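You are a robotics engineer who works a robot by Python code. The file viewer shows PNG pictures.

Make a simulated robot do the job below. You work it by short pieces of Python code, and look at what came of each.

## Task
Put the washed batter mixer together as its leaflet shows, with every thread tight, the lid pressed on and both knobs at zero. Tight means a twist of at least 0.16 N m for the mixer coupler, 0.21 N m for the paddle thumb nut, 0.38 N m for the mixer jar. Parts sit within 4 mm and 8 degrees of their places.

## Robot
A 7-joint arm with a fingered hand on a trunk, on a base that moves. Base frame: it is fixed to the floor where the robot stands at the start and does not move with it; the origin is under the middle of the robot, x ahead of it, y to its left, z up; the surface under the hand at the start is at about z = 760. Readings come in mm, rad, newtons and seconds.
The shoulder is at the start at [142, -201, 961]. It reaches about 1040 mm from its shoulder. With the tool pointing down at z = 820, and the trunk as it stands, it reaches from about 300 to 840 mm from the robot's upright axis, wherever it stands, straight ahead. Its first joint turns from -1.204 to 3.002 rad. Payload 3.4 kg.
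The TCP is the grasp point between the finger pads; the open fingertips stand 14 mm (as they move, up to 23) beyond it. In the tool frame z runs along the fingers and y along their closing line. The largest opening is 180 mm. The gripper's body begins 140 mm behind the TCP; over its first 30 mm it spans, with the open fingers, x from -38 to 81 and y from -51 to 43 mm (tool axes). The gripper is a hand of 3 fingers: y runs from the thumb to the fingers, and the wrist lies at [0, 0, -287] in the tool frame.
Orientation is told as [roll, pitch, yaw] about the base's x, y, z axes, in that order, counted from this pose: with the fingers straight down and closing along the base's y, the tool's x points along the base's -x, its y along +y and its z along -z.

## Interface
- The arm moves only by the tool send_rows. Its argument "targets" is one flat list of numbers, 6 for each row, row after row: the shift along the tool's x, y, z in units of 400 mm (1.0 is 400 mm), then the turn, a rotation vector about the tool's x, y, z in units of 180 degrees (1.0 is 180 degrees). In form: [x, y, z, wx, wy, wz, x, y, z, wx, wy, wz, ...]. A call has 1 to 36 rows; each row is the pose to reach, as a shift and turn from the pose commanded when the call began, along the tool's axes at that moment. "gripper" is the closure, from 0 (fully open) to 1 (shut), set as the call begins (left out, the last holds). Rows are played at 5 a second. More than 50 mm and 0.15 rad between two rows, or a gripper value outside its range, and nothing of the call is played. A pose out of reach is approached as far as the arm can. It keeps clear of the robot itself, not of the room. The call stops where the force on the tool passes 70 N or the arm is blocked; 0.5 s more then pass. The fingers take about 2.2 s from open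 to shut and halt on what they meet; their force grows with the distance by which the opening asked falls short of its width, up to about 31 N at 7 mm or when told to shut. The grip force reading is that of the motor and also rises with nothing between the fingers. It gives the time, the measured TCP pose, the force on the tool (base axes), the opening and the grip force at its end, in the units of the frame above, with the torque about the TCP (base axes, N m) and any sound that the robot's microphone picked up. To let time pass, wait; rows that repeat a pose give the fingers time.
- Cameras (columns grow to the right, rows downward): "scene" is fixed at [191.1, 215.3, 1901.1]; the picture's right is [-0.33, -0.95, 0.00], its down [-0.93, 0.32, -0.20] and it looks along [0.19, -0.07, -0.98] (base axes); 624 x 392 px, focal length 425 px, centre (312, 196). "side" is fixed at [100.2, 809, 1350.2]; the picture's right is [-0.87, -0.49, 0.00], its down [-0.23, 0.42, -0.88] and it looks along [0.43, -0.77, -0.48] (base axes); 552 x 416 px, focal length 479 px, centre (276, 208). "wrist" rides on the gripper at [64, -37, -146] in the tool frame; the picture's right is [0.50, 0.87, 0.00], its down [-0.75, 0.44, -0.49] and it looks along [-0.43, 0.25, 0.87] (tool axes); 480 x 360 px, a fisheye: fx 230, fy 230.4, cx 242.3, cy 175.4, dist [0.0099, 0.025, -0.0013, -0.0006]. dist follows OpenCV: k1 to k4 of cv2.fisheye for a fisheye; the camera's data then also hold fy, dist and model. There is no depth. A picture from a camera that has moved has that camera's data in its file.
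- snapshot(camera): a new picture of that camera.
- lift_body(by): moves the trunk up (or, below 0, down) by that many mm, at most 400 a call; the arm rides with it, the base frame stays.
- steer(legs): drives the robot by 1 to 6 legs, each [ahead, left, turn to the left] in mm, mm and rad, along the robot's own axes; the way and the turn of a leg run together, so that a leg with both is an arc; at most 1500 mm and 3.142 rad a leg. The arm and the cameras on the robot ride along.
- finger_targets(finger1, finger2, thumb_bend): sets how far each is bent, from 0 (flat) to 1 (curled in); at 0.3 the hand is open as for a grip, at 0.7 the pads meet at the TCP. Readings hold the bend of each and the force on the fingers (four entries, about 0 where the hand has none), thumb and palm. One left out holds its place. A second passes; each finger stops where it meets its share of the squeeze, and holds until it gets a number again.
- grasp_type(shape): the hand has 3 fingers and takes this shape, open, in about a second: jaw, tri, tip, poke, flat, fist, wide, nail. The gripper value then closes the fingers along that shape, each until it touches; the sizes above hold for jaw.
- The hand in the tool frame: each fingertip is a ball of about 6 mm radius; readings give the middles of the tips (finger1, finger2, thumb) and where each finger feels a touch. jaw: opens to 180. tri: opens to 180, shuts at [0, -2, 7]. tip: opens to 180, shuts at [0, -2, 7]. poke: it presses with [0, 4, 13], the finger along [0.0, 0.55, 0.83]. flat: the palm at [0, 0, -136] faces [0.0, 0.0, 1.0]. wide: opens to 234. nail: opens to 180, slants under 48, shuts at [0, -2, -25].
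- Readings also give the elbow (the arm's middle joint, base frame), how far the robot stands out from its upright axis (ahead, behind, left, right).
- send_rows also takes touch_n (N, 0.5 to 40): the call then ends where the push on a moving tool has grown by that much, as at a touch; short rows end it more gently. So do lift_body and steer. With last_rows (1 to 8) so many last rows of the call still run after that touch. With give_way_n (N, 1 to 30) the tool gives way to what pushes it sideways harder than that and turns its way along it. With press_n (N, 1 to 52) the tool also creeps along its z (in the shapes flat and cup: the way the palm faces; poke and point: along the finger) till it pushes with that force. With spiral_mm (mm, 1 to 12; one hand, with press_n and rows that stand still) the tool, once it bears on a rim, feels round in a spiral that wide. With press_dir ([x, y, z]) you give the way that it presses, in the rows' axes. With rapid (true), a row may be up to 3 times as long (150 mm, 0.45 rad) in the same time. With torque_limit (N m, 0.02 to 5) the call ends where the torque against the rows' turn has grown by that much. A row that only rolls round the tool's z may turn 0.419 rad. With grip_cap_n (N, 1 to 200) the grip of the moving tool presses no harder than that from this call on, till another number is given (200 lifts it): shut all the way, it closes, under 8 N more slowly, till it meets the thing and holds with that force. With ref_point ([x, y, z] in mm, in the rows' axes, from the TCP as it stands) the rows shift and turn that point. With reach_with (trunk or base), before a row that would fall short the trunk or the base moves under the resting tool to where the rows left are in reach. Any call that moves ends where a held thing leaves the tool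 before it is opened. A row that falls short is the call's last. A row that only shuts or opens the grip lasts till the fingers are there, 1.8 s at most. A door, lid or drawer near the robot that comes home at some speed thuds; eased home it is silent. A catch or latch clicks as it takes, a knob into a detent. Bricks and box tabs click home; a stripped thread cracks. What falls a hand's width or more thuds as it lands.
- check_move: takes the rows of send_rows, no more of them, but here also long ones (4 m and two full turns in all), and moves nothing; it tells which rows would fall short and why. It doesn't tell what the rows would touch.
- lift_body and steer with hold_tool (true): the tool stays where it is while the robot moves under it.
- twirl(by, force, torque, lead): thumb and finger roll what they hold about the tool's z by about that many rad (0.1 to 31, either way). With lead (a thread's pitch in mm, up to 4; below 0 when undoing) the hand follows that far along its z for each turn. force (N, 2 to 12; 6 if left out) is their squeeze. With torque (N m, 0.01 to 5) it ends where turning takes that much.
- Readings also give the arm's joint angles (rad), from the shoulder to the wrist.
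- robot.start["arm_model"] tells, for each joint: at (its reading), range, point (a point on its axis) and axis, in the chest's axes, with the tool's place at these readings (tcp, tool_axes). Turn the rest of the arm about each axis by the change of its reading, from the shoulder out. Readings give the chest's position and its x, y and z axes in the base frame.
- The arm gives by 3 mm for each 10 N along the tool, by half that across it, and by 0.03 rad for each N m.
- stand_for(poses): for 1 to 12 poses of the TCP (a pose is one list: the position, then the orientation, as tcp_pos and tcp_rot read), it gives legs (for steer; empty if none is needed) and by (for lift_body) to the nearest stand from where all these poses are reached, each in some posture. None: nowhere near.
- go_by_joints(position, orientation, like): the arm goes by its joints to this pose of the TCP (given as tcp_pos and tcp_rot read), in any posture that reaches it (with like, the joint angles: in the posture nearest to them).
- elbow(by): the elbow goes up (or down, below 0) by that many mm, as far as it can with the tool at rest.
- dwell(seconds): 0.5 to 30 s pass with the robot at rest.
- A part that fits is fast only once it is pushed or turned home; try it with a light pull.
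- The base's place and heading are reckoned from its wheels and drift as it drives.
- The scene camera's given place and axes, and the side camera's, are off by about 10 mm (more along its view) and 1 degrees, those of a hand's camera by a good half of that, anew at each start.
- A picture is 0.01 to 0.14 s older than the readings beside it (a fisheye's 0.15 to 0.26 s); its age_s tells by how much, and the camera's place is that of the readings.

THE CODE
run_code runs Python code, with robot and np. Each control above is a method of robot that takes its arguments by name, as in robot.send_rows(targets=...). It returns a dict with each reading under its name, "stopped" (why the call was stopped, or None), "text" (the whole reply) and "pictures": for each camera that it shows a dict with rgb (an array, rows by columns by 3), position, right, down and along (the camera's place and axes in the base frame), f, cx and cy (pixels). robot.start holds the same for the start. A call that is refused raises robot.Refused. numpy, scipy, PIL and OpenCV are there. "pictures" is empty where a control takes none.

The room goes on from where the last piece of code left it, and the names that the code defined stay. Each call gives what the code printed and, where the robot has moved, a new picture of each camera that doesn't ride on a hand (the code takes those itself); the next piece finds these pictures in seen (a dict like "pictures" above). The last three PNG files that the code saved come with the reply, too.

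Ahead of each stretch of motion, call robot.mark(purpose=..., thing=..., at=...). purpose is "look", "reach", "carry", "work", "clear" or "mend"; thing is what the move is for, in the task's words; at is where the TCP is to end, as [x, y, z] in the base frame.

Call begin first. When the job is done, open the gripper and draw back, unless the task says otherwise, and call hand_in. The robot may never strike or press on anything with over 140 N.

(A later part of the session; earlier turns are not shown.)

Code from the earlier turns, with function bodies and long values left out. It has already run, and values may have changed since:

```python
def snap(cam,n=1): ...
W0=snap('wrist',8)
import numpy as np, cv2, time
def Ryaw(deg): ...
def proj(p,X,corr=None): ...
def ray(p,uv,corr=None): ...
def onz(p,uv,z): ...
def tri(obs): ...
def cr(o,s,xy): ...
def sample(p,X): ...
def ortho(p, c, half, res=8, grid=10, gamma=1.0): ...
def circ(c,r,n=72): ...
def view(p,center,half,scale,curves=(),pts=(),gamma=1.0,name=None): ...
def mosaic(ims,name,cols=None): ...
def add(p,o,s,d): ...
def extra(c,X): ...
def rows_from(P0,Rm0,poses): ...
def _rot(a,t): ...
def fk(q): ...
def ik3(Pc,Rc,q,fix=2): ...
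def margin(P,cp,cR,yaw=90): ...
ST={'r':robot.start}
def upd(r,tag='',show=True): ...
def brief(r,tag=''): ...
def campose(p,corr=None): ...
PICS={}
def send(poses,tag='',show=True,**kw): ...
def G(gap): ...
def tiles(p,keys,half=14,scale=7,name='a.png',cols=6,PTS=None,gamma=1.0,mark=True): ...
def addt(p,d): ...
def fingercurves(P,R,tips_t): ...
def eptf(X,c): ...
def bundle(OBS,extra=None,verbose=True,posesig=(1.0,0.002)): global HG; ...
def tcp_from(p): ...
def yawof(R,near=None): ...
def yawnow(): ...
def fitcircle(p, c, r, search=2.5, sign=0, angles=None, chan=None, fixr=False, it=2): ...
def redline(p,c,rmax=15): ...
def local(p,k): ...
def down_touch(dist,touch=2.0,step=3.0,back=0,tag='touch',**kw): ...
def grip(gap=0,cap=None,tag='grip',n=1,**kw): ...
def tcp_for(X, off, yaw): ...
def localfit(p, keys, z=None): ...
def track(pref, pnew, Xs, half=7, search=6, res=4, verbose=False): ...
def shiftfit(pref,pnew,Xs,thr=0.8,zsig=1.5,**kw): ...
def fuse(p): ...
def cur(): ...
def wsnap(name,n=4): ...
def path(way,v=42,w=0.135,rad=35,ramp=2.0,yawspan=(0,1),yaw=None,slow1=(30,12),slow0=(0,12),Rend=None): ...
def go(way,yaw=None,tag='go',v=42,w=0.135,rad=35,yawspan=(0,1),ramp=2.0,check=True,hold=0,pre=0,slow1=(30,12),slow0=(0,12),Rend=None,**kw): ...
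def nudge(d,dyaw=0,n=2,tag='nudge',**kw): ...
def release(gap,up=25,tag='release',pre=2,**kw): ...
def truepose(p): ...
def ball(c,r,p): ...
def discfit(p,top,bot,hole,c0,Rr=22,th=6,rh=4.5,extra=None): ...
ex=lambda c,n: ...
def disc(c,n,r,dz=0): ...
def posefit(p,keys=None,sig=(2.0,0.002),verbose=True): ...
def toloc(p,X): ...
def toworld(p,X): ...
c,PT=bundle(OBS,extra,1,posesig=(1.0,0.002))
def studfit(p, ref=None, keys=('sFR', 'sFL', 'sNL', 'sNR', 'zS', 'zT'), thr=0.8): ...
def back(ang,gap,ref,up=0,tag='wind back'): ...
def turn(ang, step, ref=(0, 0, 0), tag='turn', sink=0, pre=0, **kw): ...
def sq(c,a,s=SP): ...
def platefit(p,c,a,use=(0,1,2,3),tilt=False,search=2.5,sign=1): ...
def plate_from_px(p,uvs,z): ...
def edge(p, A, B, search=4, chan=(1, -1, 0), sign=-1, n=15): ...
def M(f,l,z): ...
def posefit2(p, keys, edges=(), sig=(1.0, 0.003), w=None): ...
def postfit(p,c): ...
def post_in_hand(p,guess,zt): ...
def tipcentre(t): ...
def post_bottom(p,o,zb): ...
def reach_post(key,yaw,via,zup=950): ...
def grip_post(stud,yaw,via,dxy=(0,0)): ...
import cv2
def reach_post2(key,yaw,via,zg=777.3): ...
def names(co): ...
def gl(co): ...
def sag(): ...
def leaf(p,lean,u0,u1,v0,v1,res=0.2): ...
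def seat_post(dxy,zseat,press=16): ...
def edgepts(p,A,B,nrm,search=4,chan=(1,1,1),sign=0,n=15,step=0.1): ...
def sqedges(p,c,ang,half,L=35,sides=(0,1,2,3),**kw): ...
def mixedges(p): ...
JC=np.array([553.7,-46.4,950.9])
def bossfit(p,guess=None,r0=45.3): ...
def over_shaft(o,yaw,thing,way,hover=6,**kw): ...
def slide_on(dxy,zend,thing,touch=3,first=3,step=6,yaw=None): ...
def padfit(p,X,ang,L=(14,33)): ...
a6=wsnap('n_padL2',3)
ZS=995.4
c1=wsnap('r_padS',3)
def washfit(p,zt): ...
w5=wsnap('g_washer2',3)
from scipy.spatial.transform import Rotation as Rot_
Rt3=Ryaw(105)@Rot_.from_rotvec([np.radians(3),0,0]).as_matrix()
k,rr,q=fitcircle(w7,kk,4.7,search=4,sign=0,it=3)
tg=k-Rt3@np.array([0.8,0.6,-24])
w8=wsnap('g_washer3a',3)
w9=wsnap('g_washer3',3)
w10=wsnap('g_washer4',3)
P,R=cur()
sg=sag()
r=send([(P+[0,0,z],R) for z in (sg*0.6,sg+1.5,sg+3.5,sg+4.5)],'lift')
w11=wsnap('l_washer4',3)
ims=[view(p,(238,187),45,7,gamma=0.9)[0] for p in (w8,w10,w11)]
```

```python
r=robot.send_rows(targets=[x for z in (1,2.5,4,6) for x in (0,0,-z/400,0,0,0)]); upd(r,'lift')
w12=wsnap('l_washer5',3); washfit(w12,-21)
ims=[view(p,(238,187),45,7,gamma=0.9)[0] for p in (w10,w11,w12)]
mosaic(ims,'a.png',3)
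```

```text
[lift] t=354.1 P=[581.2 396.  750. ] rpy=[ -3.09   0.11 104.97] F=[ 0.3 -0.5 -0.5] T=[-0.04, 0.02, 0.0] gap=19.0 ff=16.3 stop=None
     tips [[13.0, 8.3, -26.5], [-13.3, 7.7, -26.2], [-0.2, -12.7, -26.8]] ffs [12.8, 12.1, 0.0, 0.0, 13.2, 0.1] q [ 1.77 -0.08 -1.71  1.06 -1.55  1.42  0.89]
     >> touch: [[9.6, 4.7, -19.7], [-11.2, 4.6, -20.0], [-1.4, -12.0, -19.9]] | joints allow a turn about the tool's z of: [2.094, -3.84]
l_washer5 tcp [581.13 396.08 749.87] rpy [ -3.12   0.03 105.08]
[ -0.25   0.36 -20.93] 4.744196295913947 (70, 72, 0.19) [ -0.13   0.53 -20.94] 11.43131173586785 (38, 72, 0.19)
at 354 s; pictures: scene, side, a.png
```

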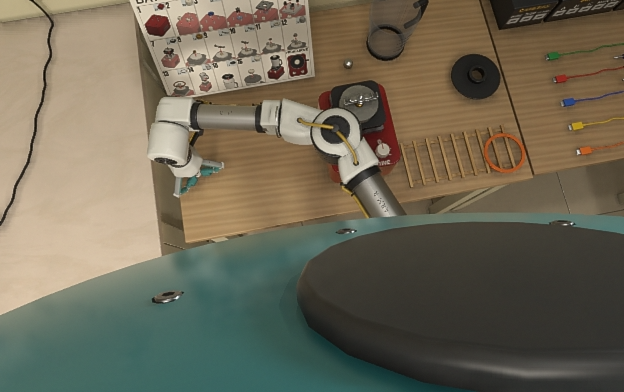

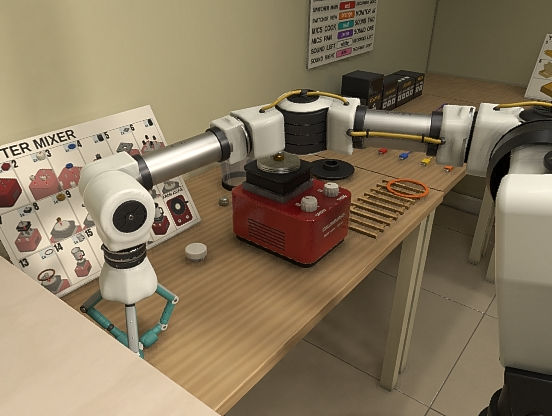

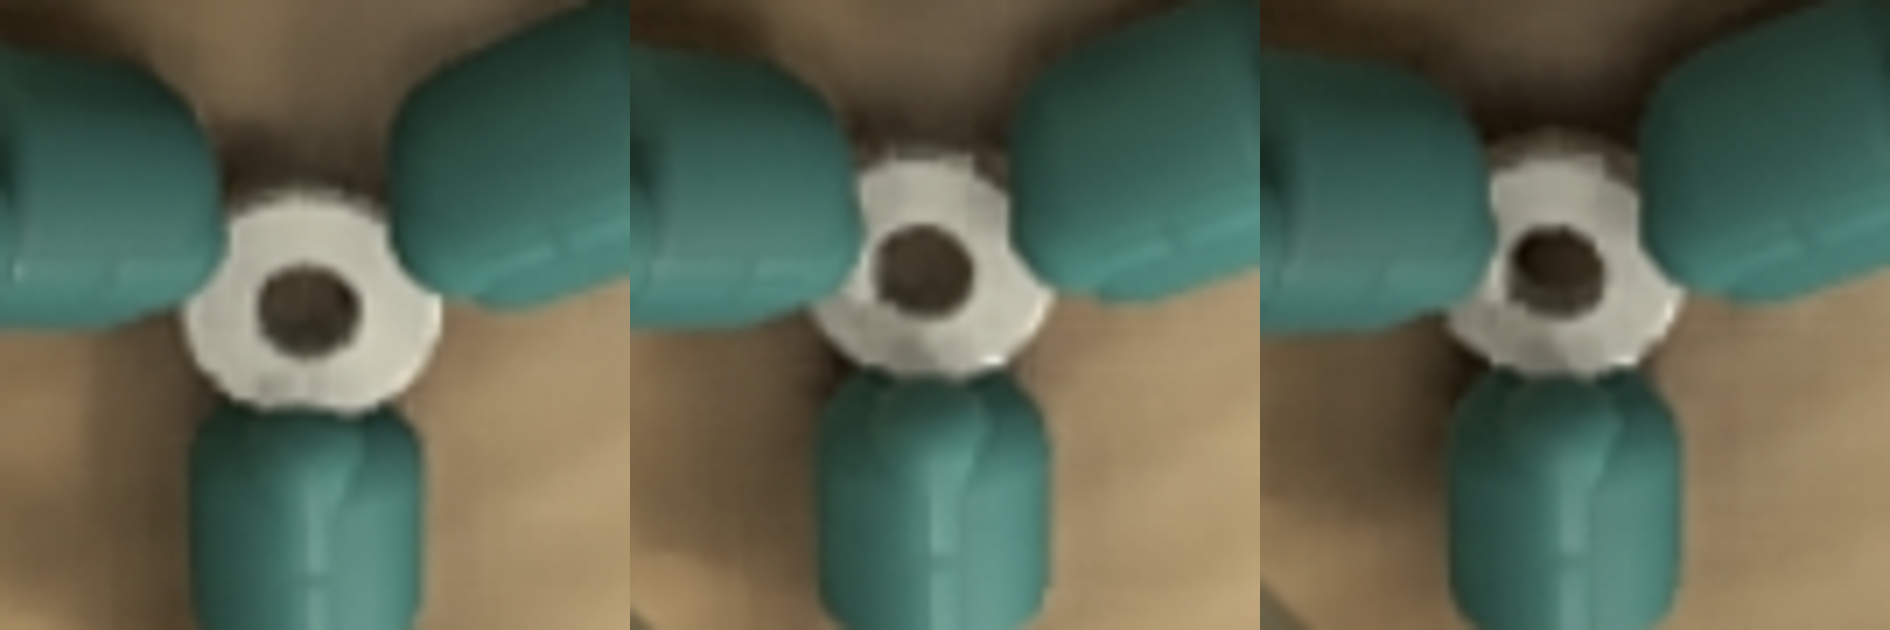

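```python
from scipy.spatial.transform import Slerp
def smoothpath(pts,rads):
    pts=[np.array(p,float) for p in pts]; out=[pts[0]]
    for i in range(1,len(pts)-1):
        a,b,c=pts[i-1],pts[i],pts[i+1]; rd=rads[i-1] if hasattr(rads,'__len__') else rads
        l1=np.linalg.norm(b-a); l2=np.linalg.norm(c-b)
        d1=min(rd,l1*(0.95 if i==1 else 0.5)); d2=min(rd,l2*(0.95 if i==len(pts)-2 else 0.5))
        p0=b+(a-b)/l1*d1; p1=b+(c-b)/l2*d2
        for t in np.linspace(0,1,12): out.append((1-t)**2*p0+2*t*(1-t)*b+t*t*p1)
    out.append(pts[-1]); out=np.array(out)
    s=np.r_[0,np.cumsum(np.linalg.norm(np.diff(out,axis=0),axis=1))]
    return out,s
def plan2(way,R1,v=40,acc=12,rads=40,span=(0,1),v0=8,v1=8,w=0.13,pre=0,P0=None,Rs=None):
    P,R=cur()
    if P0 is not None: P=np.array(P0,float)
    if Rs is not None: R=Rs
    pts,s=smoothpath([P]+list(way),rads); L=s[-1]
    ang=Rot_.from_matrix(R.T@R1).magnitude()
    if ang>1e-3: v=min(v,w*L*(span[1]-span[0])/ang/1.3)
    g=np.linspace(0,L,2000); vv=np.minimum(v,np.minimum(np.sqrt(v0**2+2*acc*g),np.sqrt(v1**2+2*acc*(L-g))))
    T=np.r_[0,np.cumsum(np.diff(g)/vv[1:])]; n=max(1,int(np.ceil(T[-1])))
    ss=np.interp(np.arange(1,n+1)*T[-1]/n,T,g); sl=Slerp([0,1],Rot_.from_matrix([R,R1]))
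    rows=[(P,R)]*pre
    for x in ss:
        u=np.clip((x/L-span[0])/(span[1]-span[0]),0,1); u=0.5*u+0.5*(3*u*u-2*u**3)
        rows.append((np.array([np.interp(x,s,pts[:,i]) for i in range(3)]),sl(u).as_matrix()))
    return rows
def torows(rows):
    P,R=cur(); t=[]
    for p_,r_ in rows: t+=list((p_-P)@R/400)+list(Rot_.from_matrix(R.T@r_).as_rotvec()/np.pi)
    return [float(x) for x in t]
def go2(way,R1,tag='go',v=40,acc=12,rads=40,span=(0,1),v0=8,v1=8,w=0.13,pre=0,**kw):
    rows=plan2(way,R1,v,acc,rads,span,v0,v1,w,pre)
    assert len(rows)<=36,len(rows)
    ck=robot.check_move(targets=torows(rows)); tx=ck['text']
    if 'short' in tx and 'reach_with' not in kw and 'no row' not in tx.lower() and 'none' not in tx.lower(): print('CHECK:',tx); raise RuntimeError('reach')
    return send(rows,tag,**kw)
TILT=Rot_.from_rotvec([np.radians(3),0,0]).as_matrix()
P,R=cur()
print(robot.check_move(targets=torows(plan2([(566,185,756)],Ryaw(93)@TILT)))['text'])
```

```text
every row is in reach
fingertips at the last pose, as now bent (base frame): [[557.0, 171.0, 782.0], [555.0, 198.0, 782.0], [577.0, 185.0, 784.0]]
at 354 s; pictures: scene, side
```

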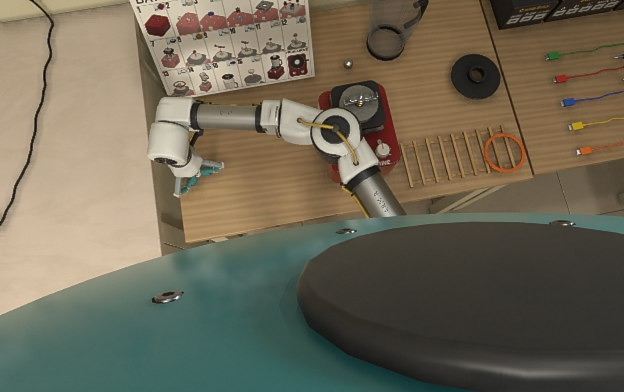

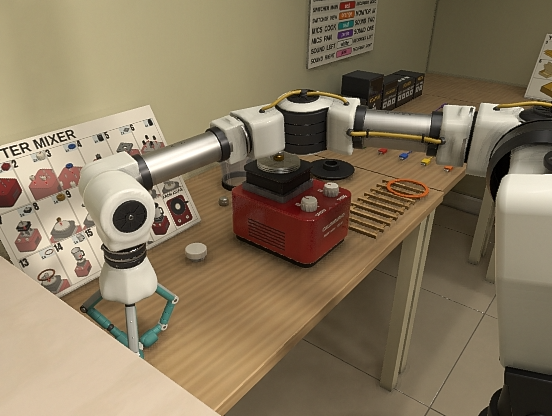

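```python
def go2(way,R1,tag='go',v=40,acc=12,rads=40,span=(0,1),v0=8,v1=8,w=0.13,pre=0,**kw):
    rows=plan2(way,R1,v,acc,rads,span,v0,v1,w,pre)
    assert len(rows)<=36,len(rows)
    tx=robot.check_move(targets=torows(rows))['text']
    if not tx.startswith('every row is in reach') and 'reach_with' not in kw: print('CHECK:',tx); raise RuntimeError('reach')
    return send(rows,tag,**kw)
robot.mark(purpose='carry',thing='white washer',at=[553.7,-46.4,985.])
r=go2([(564,200,762)],Ryaw(93)@TILT,'low carry',v=36)
w13=wsnap('l_washer6',3); washfit(w13,-21)
ims=[view(p,(238,187),45,7,gamma=0.9)[0] for p in (w12,w13)]
mosaic(ims,'a.png',2)
```

```text
[low carry] t=356.3 P=[562.6 200.3 762.9] rpy=[-2.98  0.11 92.88] F=[-0.2 -0.1 -0.4] T=[0.01, 0.01, -0.01] gap=19.0 ff=16.3 stop=None
     tips [[13.0, 8.3, -26.5], [-13.3, 7.7, -26.2], [-0.2, -12.7, -26.8]] ffs [12.8, 12.0, 0.1, 0.0, 13.1, 0.0] q [ 1.82  0.42 -1.72  1.57 -1.58  1.42  1.1 ]
     >> touch: [[9.9, 5.3, -20.4], [-11.0, 5.2, -20.3], [-1.1, -11.8, -20.6]] | joints allow a turn about the tool's z of: [1.92, -4.014]
l_washer6 tcp [562.28 200.5  762.85] rpy [-3.03  0.12 92.86]
[ -0.43  -0.02 -20.92] 4.959984385107017 (56, 72, 0.1) [ -0.38   0.16 -20.93] 11.31310227717485 (30, 72, 0.33)
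at 356 s; pictures: scene, side, a.png
```

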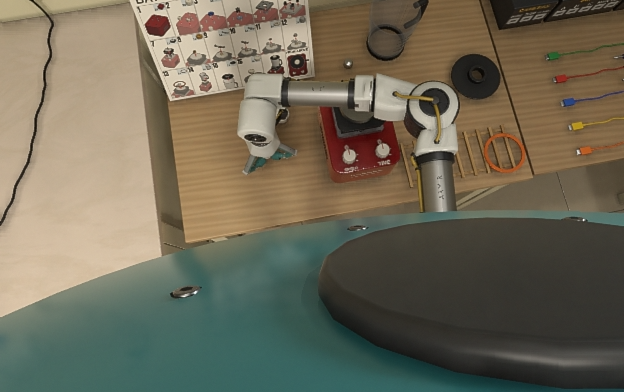

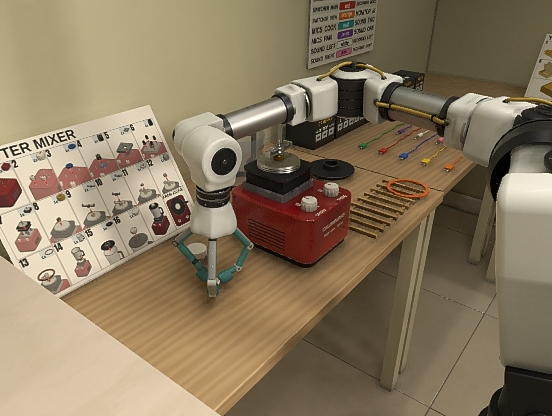

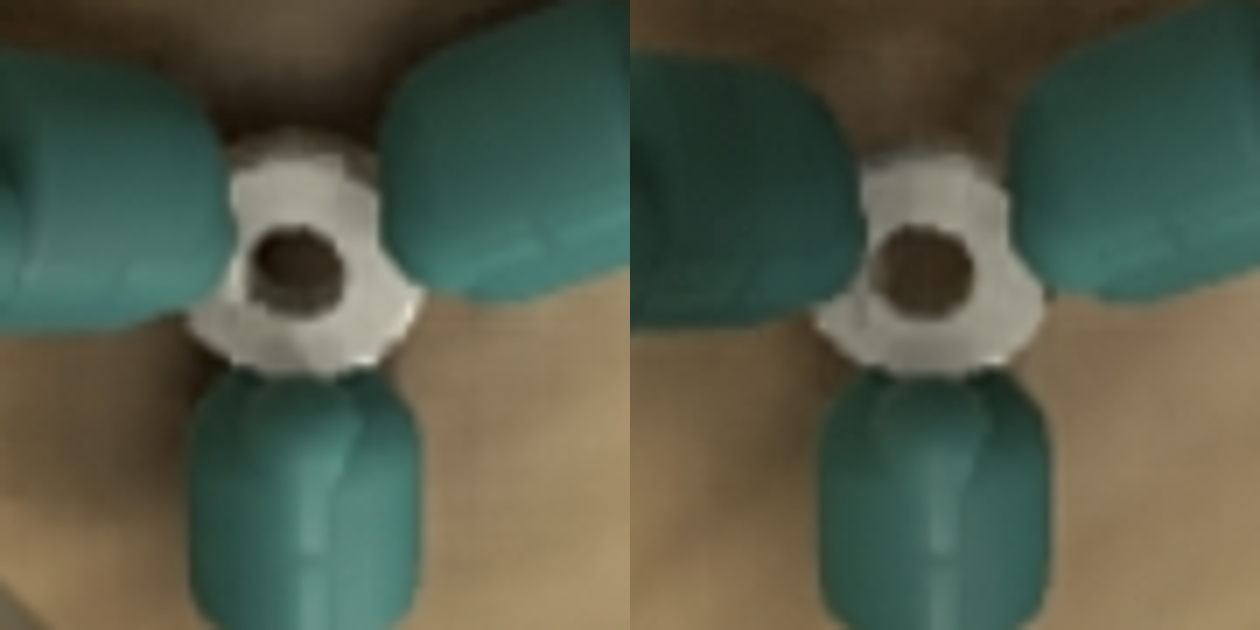

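```python
RW=Ryaw(81)@TILT; oW=np.array([-0.1,0.0,-17.2])
Tg=np.array([JC[0],JC[1],ZS+5])-RW@oW
P,R=cur()
r=go2([(558,165,880),(555,95,1003),(Tg[0],Tg[1],1003),Tg],RW,'over shaft',v=38,rads=(60,55,14),span=(0,0.8),v1=6)
hW=wsnap('h_washer',3); P,R=cur()
kb,q=bossfit(hW); print(kb,q)
k,k2=washfit(hW,-21.5)
print('need',kb-k,kb-k2)
im=view(hW,(240,165),80,6,gamma=0.8,name='a.png',curves=[circ(k,4.8),circ(k,11.4),circ(kb,45.3),circ(kb+[0,0,27],10.1),circ(kb+[0,0,44.5],3)])
```

```text
[over shaft] t=360.0 P=[556.1 -47.5 981.8] rpy=[-2.69  0.06 80.9 ] F=[ 0.4 -0.3 -0.5] T=[0.02, -0.04, 0.02] gap=19.0 ff=15.7 stop=None
     tips [[12.8, 6.0, -26.0], [-13.3, 7.7, -26.2], [-0.2, -12.7, -26.8]] ffs [12.8, 11.6, 0.0, 0.1, 13.6, 0.0] q [ 2.1   0.93 -1.56  1.62 -1.39  1.81  0.88]
     >> touch: [[10.3, 5.5, -19.1], [-10.6, 5.6, -20.1], [-0.4, -13.2, -20.1]] | joints allow a turn about the tool's z of: [2.094, -3.84]
h_washer tcp [555.61 -47.19 982.  ] rpy [-2.67  0.05 80.87]
[554.18 -46.41 951.88] (39, 72, 0.18)
[  0.08   0.06 -21.43] 4.731665154300412 (49, 72, 0.27) [ -0.32  -0.61 -21.4 ] 11.119336441299476 (34, 72, 0.21)
need [ -0.37   0.67 -51.53] [ -1.1    0.37 -51.53]
a.png origin (160, 85) scale 6
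at 360 s; pictures: scene, side, a.png
```

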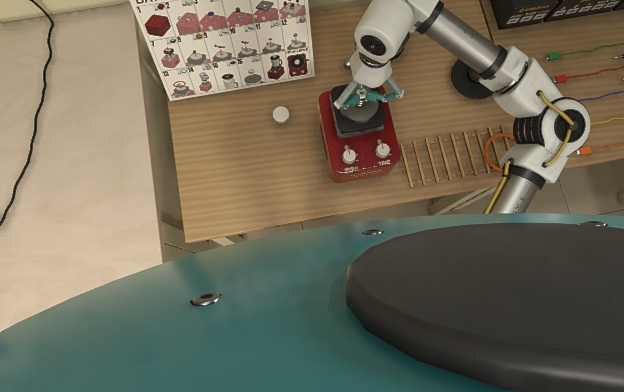

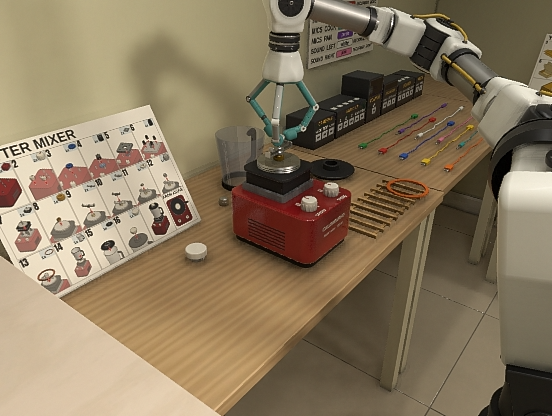

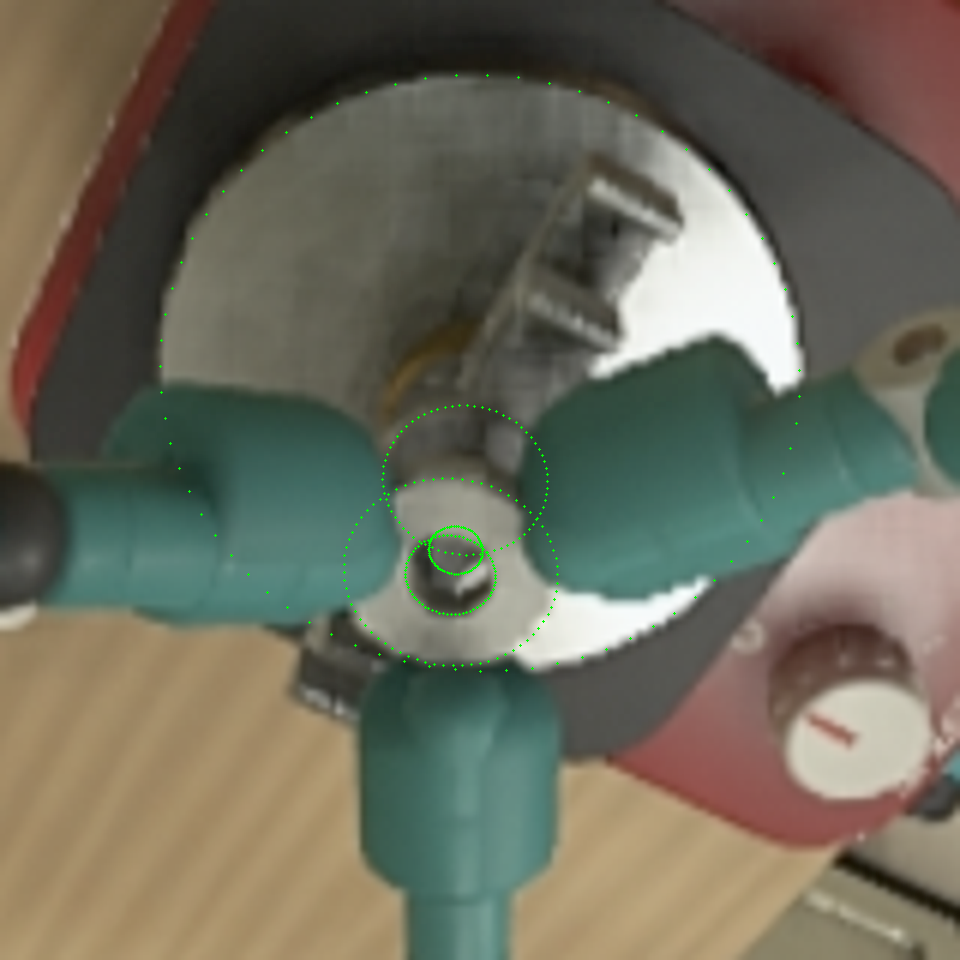

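```python
P,R=cur()
robot.mark(purpose='carry',thing='white washer',at=[float(P[0]-0.5),float(P[1]+0.3),961.7])
r=send([(np.array([P[0]-0.5,P[1]+0.3,z]),R) for z in (981,978,974,970,966,962,958)],'slide on',touch_n=2)
sW=wsnap('s_washer',3); P,R=cur()
kb,q=bossfit(sW); print(kb,q)
im=view(sW,(240,175),80,6,gamma=0.8,name='a.png',curves=[circ(kb,45.3),circ(kb+[0,0,31.3],11.4),circ(kb+[0,0,44.5],3)])
```

```text
[slide on] t=362.1 P=[557.1 -46.9 965.1] rpy=[-2.81  0.06 80.9 ] F=[-1.8  0.   1.1] T=[-0.04, 0.0, 0.03] gap=19.7 ff=16.0 stop=stopped in row 7: the force on the tool changed by as much as was asked; the commanded pose now lies on the row's line, as far along as the tool got
     tips [[14.0, 7.1, -26.8], [-13.4, 8.4, -26.2], [-0.2, -12.7, -26.8]] ffs [13.5, 12.5, 0.0, 0.0, 13.1, 0.1] q [ 2.08  0.94 -1.56  1.64 -1.41  1.78  0.88]
     >> touch: [[10.3, 6.3, -20.0], [-11.2, 5.1, -19.1], [-0.9, -13.6, -19.3]] | joints allow a turn about the tool's z of: [2.094, -3.84] | stopped in row 7: the force on the tool changed by as much as was asked; the commanded pose now lies on the row's line, as far along as the tool got
s_washer tcp [556.86 -46.95 964.72] rpy [-2.82  0.11 80.88]
[555.22 -46.71 951.93] (43, 72, 0.11)
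a.png origin (160, 95) scale 6
at 362 s; pictures: scene, side, a.png
```

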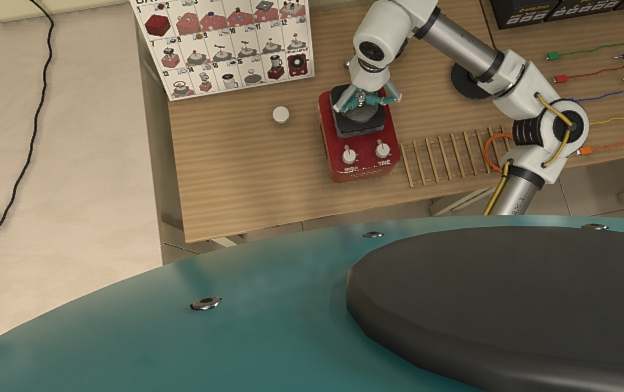

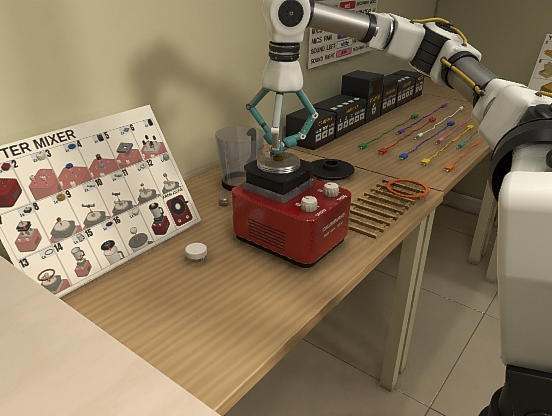

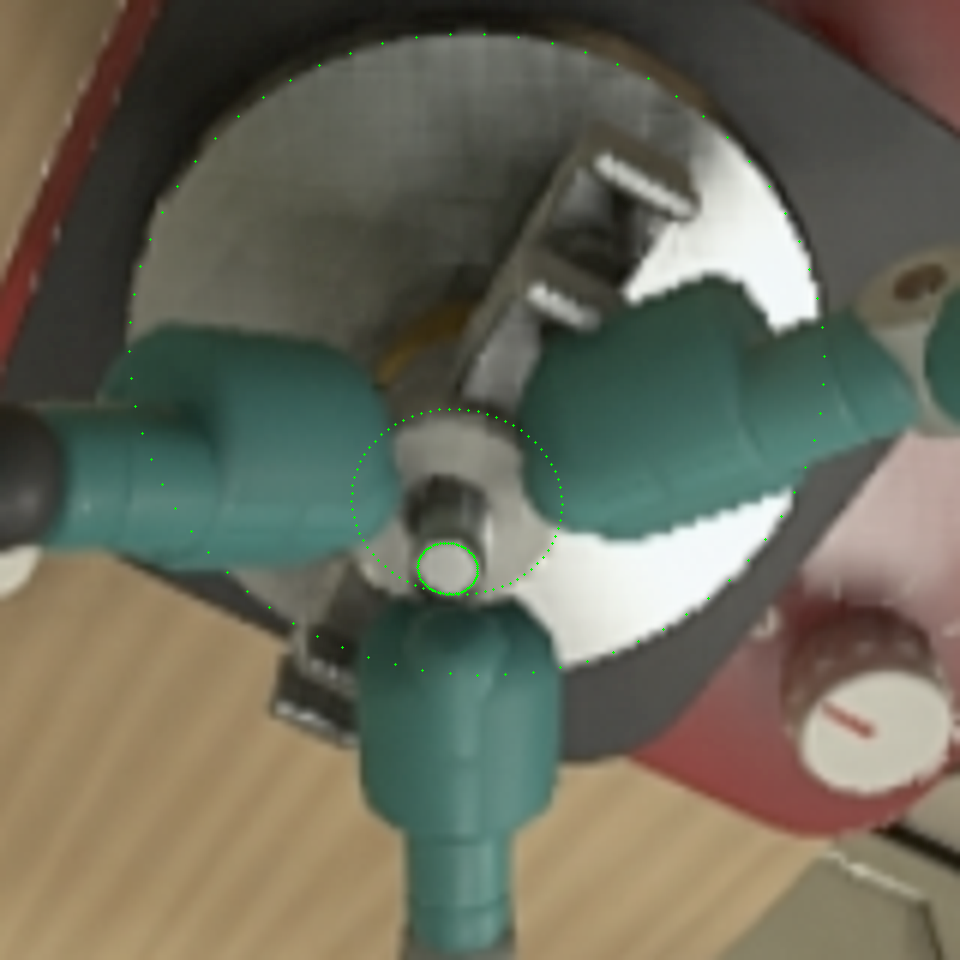

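```python
P,R=cur()
r=send([(P+[-1.2,0,z],R) for z in (-1,-3,-5,-6.5)],'seat',touch_n=3)
ims=[]
lst=[]
for n_,p in PICS.items():
    c=np.ravel(proj(p,PT['nut'])); d=np.linalg.norm(p['position']-PT['nut'])
    if 12<c[0]<468 and 12<c[1]<348 and np.hypot(c[0]-242,c[1]-175)<255: lst.append((d,n_,c,p['position']))
lst.sort(key=lambda x:x[0])
for d,n_,c,pp in lst[:8]:
    print(n_,round(d),c.round(),pp)
    hh=int(round(22*230/d)); ims.append(cv2.resize(view(PICS[n_],c,hh,12,gamma=0.8)[0],(480,480),interpolation=cv2.INTER_CUBIC))
mosaic(ims,'a.png',4)
d_=snap('side',8)
im=view(d_,(224,201),14,30,gamma=0.8,name='b.png',curves=[circ(PT['nut']*[1,1,0]+[0,0,760.3],11),circ(PT['nut']*[1,1,0]+[0,0,776.3],11)])
```

```text
[seat] t=363.3 P=[555.5 -47.1 963.9] rpy=[-2.81  0.06 80.9 ] F=[-0.3 -0.4  1.3] T=[-0.01, -0.02, 0.02] gap=19.7 ff=15.8 stop=stopped in row 4: the force on the tool changed by as much as was asked; the commanded pose now lies on the row's line, as far along as the tool got
     tips [[14.0, 7.1, -26.8], [-13.4, 8.4, -26.2], [-0.2, -12.7, -26.8]] ffs [13.4, 12.4, 0.0, 0.1, 14.0, 0.0] q [ 2.08  0.94 -1.56  1.65 -1.41  1.78  0.89]
     >> touch: [[9.5, 6.0, -20.4], [-10.8, 5.2, -20.3], [-1.0, -14.0, -20.2]] | joints allow a turn about the tool's z of: [2.094, -3.84] | stopped in row 4: the force on the tool changed by as much as was asked; the commanded pose now lies on the row's line, as far along as the tool got
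g_jb 257 [44. 22.] [ 666.46 -272.83  957.43]
r_jb 260 [45. 22.] [ 664.28 -274.19  960.01]
W21 271 [121.  19.] [ 616.52 -113.21 1013.02]
W22 271 [120.  18.] [ 615.44 -112.97 1012.47]
W20 273 [123.  19.] [ 615.98 -112.64 1015.35]
W19 274 [123.  19.] [ 616.37 -112.29 1016.12]
W24 290 [91. 25.] [ 581.41 -116.96 1012.98]
W23 308 [102.  25.] [ 583.12 -116.97 1036.13]
b.png origin (210, 187) scale 30
at 363 s; pictures: scene, side, a.png, b.png
```

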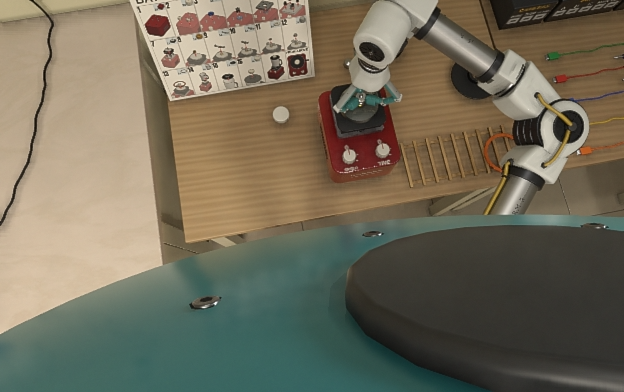

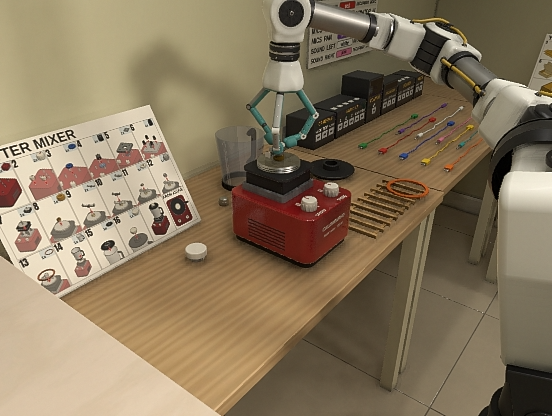

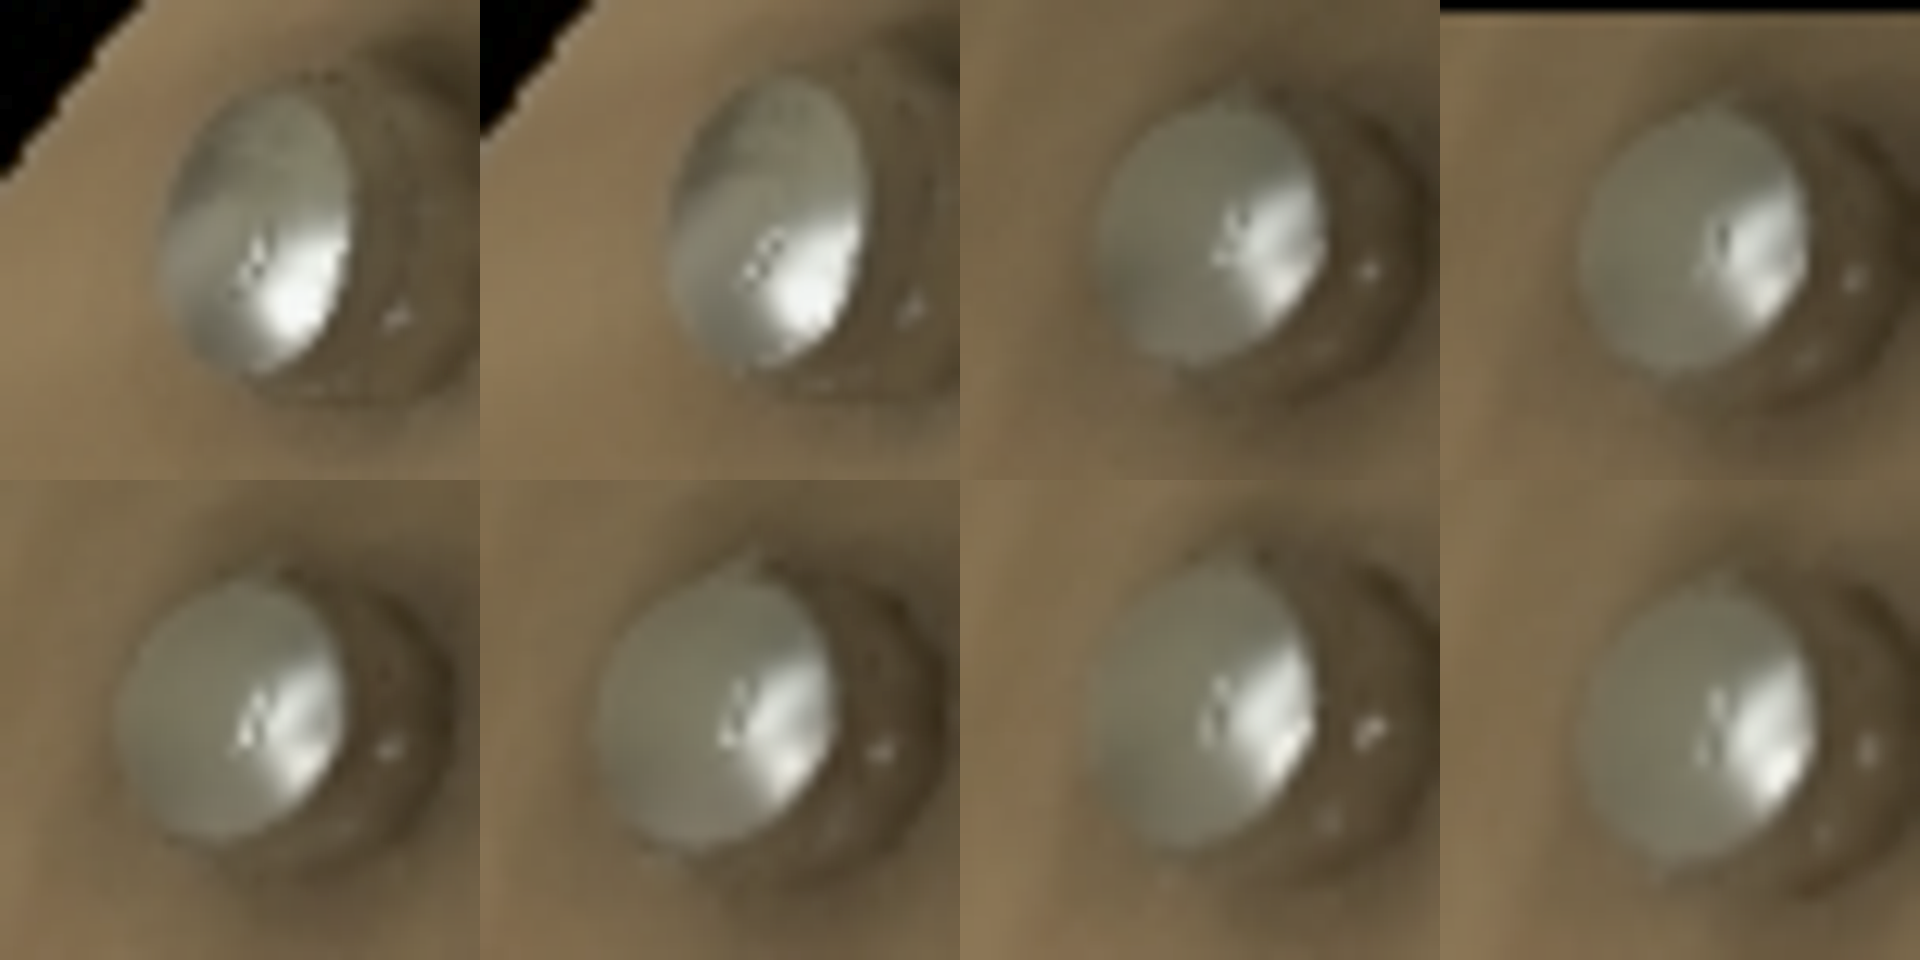

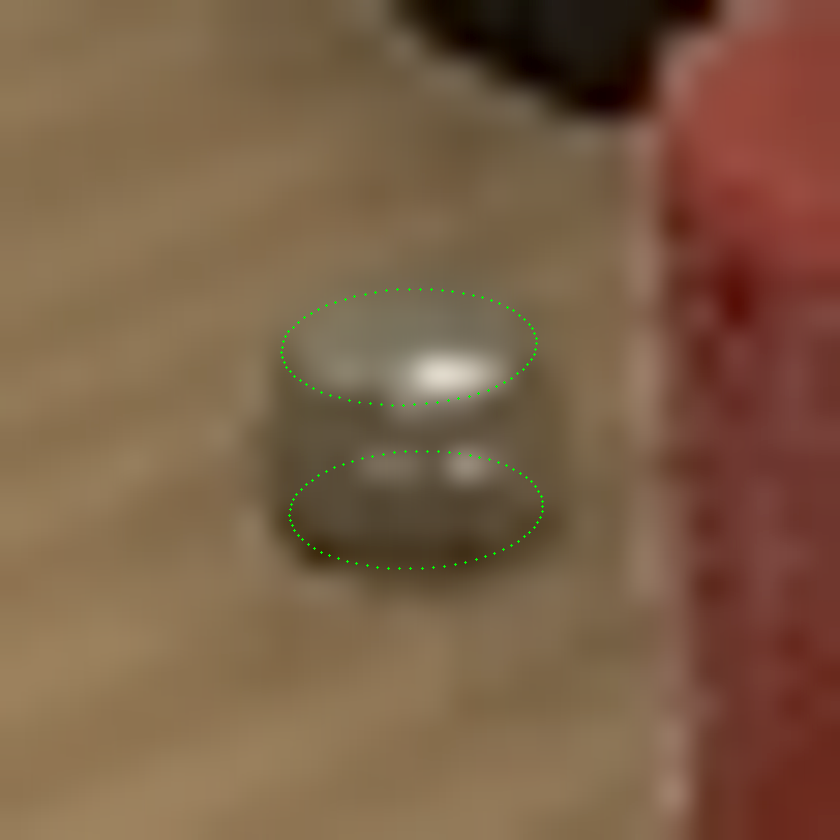

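```python
for p,a,b,hub in ((c1,(160+572/6,105+255/6),(160+340/6,105+620/6),(519.25,158.17)),(a6,(130+555/4,75+229/4),(130+313/4,75+600/4),(626.61,311.08))):
    for z in (772,775,778,781):
        A=np.ravel(onz(p,a,z));B=np.ravel(onz(p,b,z)); print(z,((A+B)/2)[:2]-hub,np.linalg.norm(A-B)/2)
# jar: look at it in several pictures
lst=[]
for n_,p in list(PICS.items())+[('W0',W0)]:
    X=np.array([760,-250,850.]); c=np.ravel(proj(p,X)); d=np.linalg.norm(p['position']-X)
    if 40<c[0]<440 and 30<c[1]<330: lst.append((n_,c.round(),round(d)))
print(lst)
```

```text
772 [-0.9   0.55] 25.712884382356485
775 [ 0.05 -0.97] 25.096127338191025
778 [ 1.   -2.49] 24.479370294025564
781 [ 1.94 -4.01] 23.862613249860093
772 [-2.21  1.58] 39.6334066598681
775 [-0.87  0.28] 38.66565724361672
778 [ 0.48 -1.01] 37.697907827365306
781 [ 1.82 -2.3 ] 36.73015841111395
[('W1', array([ 42., 161.]), 565), ('W6', array([ 66., 228.]), 476), ('W7', array([ 55., 235.]), 460), ('W8', array([ 49., 244.]), 450), ('W28', array([235., 290.]), 428), ('W29', array([234., 298.]), 419), ('W30', array([101., 252.]), 399), ('W31', array([233., 298.]), 420), ('W32', array([100., 252.]), 399), ('W33', array([257., 299.]), 418), ('W34', array([ 99., 252.]), 398), ('W35', array([240., 299.]), 418), ('W0', array([118., 196.]), 487)]
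at 363 s; pictures: none, as the robot has not moved
```

```python
P,R=cur()
robot.mark(purpose='clear',thing='white washer',at=[float(P[0]+20),float(P[1]-8),1035.])
r=go2([(P[0],P[1],1005),(P[0]+25,P[1]-8,1035)],Ryaw(95),'clear',rads=18,pre=2,v0=5,span=(0.35,1),gripper=G(31))
n0=wsnap('above_stack',3)
r=robot.grasp_type(shape='jaw'); upd(r,'jaw')
kb,q=bossfit(n0); print(kb,q)
im=view(n0,np.ravel(proj(n0,kb+[0,0,20])),55,8,gamma=0.8,name='b.png',curves=[circ(kb,45.3),circ(kb+[0,0,32],11.4),circ(kb+[0,0,44.5],3)])
X=PT['nut']; tg=X-Ryaw(184)@np.array([0,1.5,0])
robot.mark(purpose='reach',thing='thumb nut',at=[float(tg[0]),float(tg[1]),778.])
r=go2([(tg[0]-10,tg[1]+4,1030),(tg[0],tg[1],900),(tg[0],tg[1],783)],Ryaw(184),'to nut',rads=(90,40),span=(0,0.7),gripper=G(44)); ST['yaw']=184
n1=wsnap('r_nut',3); P,R=cur()
k,rr,q=fitcircle(n1,(X[0],X[1],775.5),11.5,search=4,sign=0,it=3); print(k,(k-P)@R,rr,q)
im=view(n1,(240,160),50,8,gamma=0.8,name='a.png',curves=[circ(k,rr),circ(k-[0,0,15],12.5)])
```

```text
[clear] t=366.1 P=[ 579.2  -54.9 1035.9] rpy=[ 0.17 -0.23 95.23] F=[ 0.6 -0.6  0.3] T=[0.01, 0.02, -0.01] gap=30.9 ff=0.1 stop=None
     tips [[18.6, 9.8, -24.6], [-19.3, 10.5, -25.0], [0.3, -21.8, -24.9]] ffs [0.1, 0.0, 0.0, 0.1, 0.1, 0.0] q [ 2.14  0.83 -1.51  1.4  -1.37  1.94  0.52]
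     >> joints allow a turn about the tool's z of: [2.618, -3.491]
above_stack tcp [ 579.17  -54.89 1035.59] rpy [ 0.16 -0.23 95.21]
[jaw] t=367.0 P=[ 579.4  -55.2 1035.8] rpy=[ 0.17 -0.17 95.23] F=[-0.7 -0.1 -0.4] T=[0.03, 0.02, 0.0] gap=179.4 ff=0.0 stop=None
     tips [[83.1, 47.8, 7.3], [-83.1, 48.4, 7.7], [-0.1, -92.9, 7.4]] ffs [0.0, 0.0, 0.0, 0.1, 0.1, 0.0] q [ 2.14  0.84 -1.51  1.41 -1.37  1.94  0.52]
[555.91 -47.25 954.  ] (41, 72, 0.2)
b.png origin (197, 100) scale 8
[to nut] t=372.3 P=[ 750.6 -107.6  785.8] rpy=[  -0.17    0.29 -175.78] F=[-1.5  0.1  0. ] T=[0.02, 0.01, -0.02] gap=43.2 ff=0.0 stop=None
     tips [[24.0, 13.5, 6.7], [-25.0, 13.8, 7.6], [0.1, -29.1, 7.2]] ffs [0.0, 0.0, 0.0, 0.1, 0.0, 0.0] q [ 1.79  0.6  -1.68  0.76 -1.49  1.51 -1.48]
     >> joints allow a turn about the tool's z of: [4.538, -1.396]
r_nut tcp [ 750.53 -107.8   785.36] rpy [  -0.09    0.28 -175.83]
[ 749.65 -111.33  775.5 ] [-1.18  3.47  9.85] 10.877199011010664 (42, 72, 0.28)
a.png origin (190, 110) scale 8
at 372 s; pictures: scene, side, b.png, a.png
```

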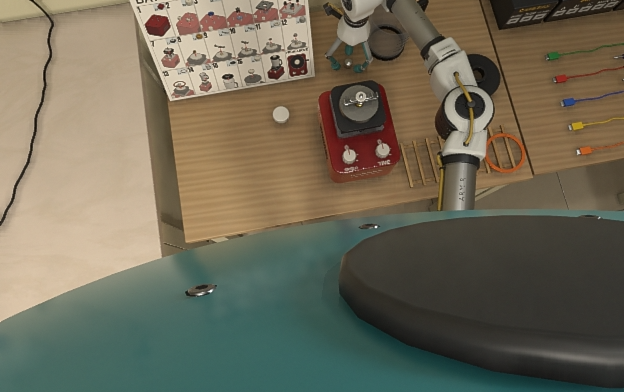

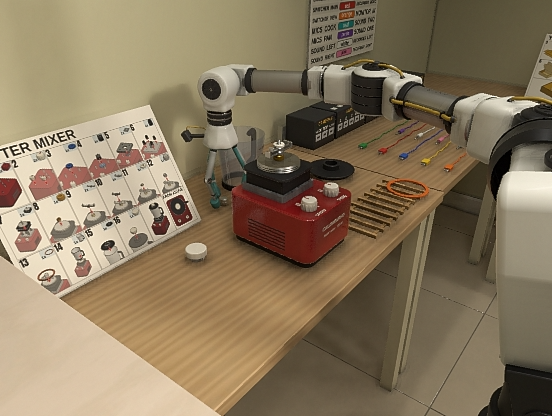

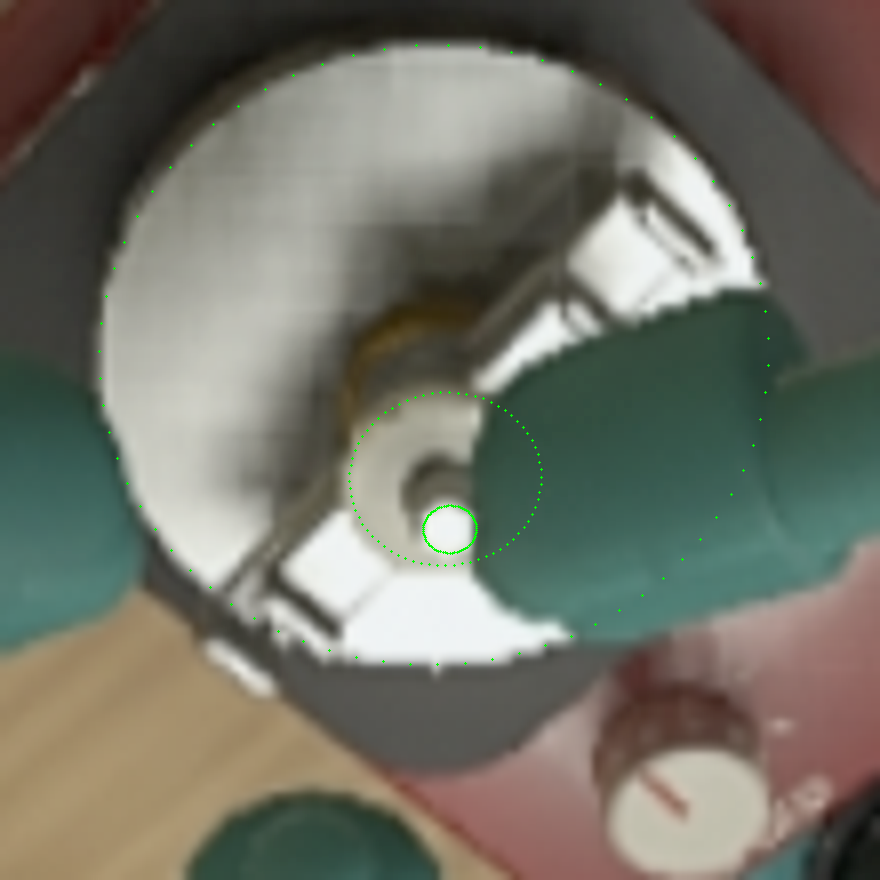

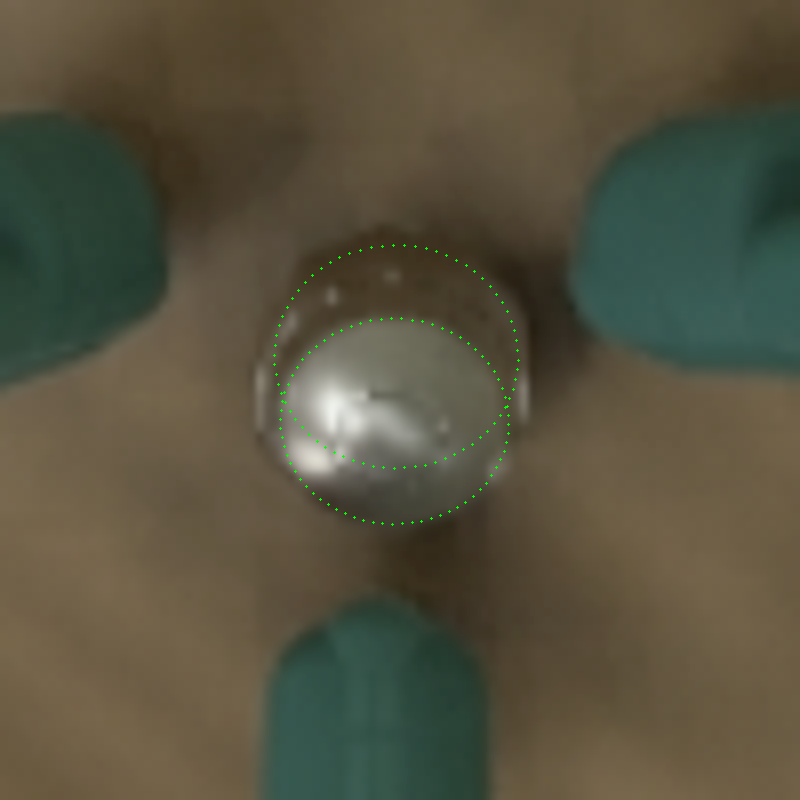

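```python
P,R=cur(); Rr=Ryaw(184)
tg=k-Rr@np.array([-0.5,2.0,0])
r=send([(np.array([tg[0],tg[1],z]),Rr) for z in (782,779,776,773,770)],'down',touch_n=1.5)
zt_=cur()[0][2]
r=robot.send_rows(targets=[0,0,-1.2/400,0,0,0],gripper=1.0,grip_cap_n=20); upd(r,'grip')
r=grip(0,cap=20)
n2=wsnap('g_nut',3); P,R=cur()
k,rr,q=fitcircle(n2,P+R@np.array([0,2,P[2]-(zt_-14+15.5)]),11.2,search=2.5,sign=0,it=3); print(k,(k-P)@R,rr,q)
im=view(n2,(240,165),50,8,gamma=0.8,name='a.png',curves=[circ(k,rr),circ(k-[0,0,15.5],13)])
```

```text
[down] t=373.9 P=[ 748.9 -110.4  774.3] rpy=[   0.11    0.06 -176.18] F=[-0.7 -0.5 -0.3] T=[-0.03, 0.02, 0.02] gap=43.4 ff=0.0 stop=stopped in row 5: the force on the tool changed by as much as was asked; the commanded pose now lies on the row's line, as far along as the tool got
     tips [[24.0, 13.5, 6.7], [-23.3, 13.6, 6.3], [0.1, -29.1, 7.2]] ffs [0.0, 0.3, 0.0, 0.0, 0.1, 0.1] q [ 1.77  0.6  -1.68  0.76 -1.5   1.5  -1.48]
     >> joints allow a turn about the tool's z of: [4.538, -1.396] | stopped in row 5: the force on the tool changed by as much as was asked; the commanded pose now lies on the row's line, as far along as the tool got
[grip] t=374.9 P=[ 749.9 -110.4  777.2] rpy=[   0.11    0.06 -176.18] F=[0.5 0.  0.4] T=[-0.03, 0.0, 0.0] gap=22.2 ff=14.5 stop=None
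     tips [[16.7, 9.6, 8.5], [-16.5, 9.6, 8.4], [0.1, -19.1, 8.2]] ffs [0.6, 1.1, 0.0, 0.1, 0.7, 0.1] q [ 1.78  0.6  -1.68  0.76 -1.5   1.5  -1.48]
     >> touch: [[11.7, 7.7, 7.5], [-11.4, 6.6, 8.5], [-0.4, -12.7, 7.9]] | joints allow a turn about the tool's z of: [4.538, -1.396]
[grip] t=376.3 P=[ 750.3 -110.8  774.8] rpy=[   0.11    0.06 -176.18] F=[-0.4 -0.4  0. ] T=[-0.02, -0.02, 0.03] gap=24.1 ff=14.1 stop=None
     tips [[15.5, 8.2, 6.4], [-14.1, 8.8, 6.9], [0.2, -16.0, 5.7]] ffs [13.6, 13.0, 0.0, 0.0, 13.4, 0.1] q [ 1.78  0.59 -1.68  0.75 -1.5   1.5  -1.48]
     >> mean force: [-0.07, -0.14, 0.01] | touch: [[12.7, 8.1, 7.5], [-11.8, 7.6, 7.5], [-0.3, -13.3, 5.9]] | joints allow a turn about the tool's z of: [4.538, -1.396]
g_nut tcp [ 750.32 -110.48  775.25] rpy [   0.06    0.02 -176.19]
[ 750.6  -113.13  775.71] [ 0.1   2.67 -0.45] 10.95856880366617 (45, 72, 0.19)
a.png origin (190, 115) scale 8
at 376 s; pictures: scene, side, a.png
```

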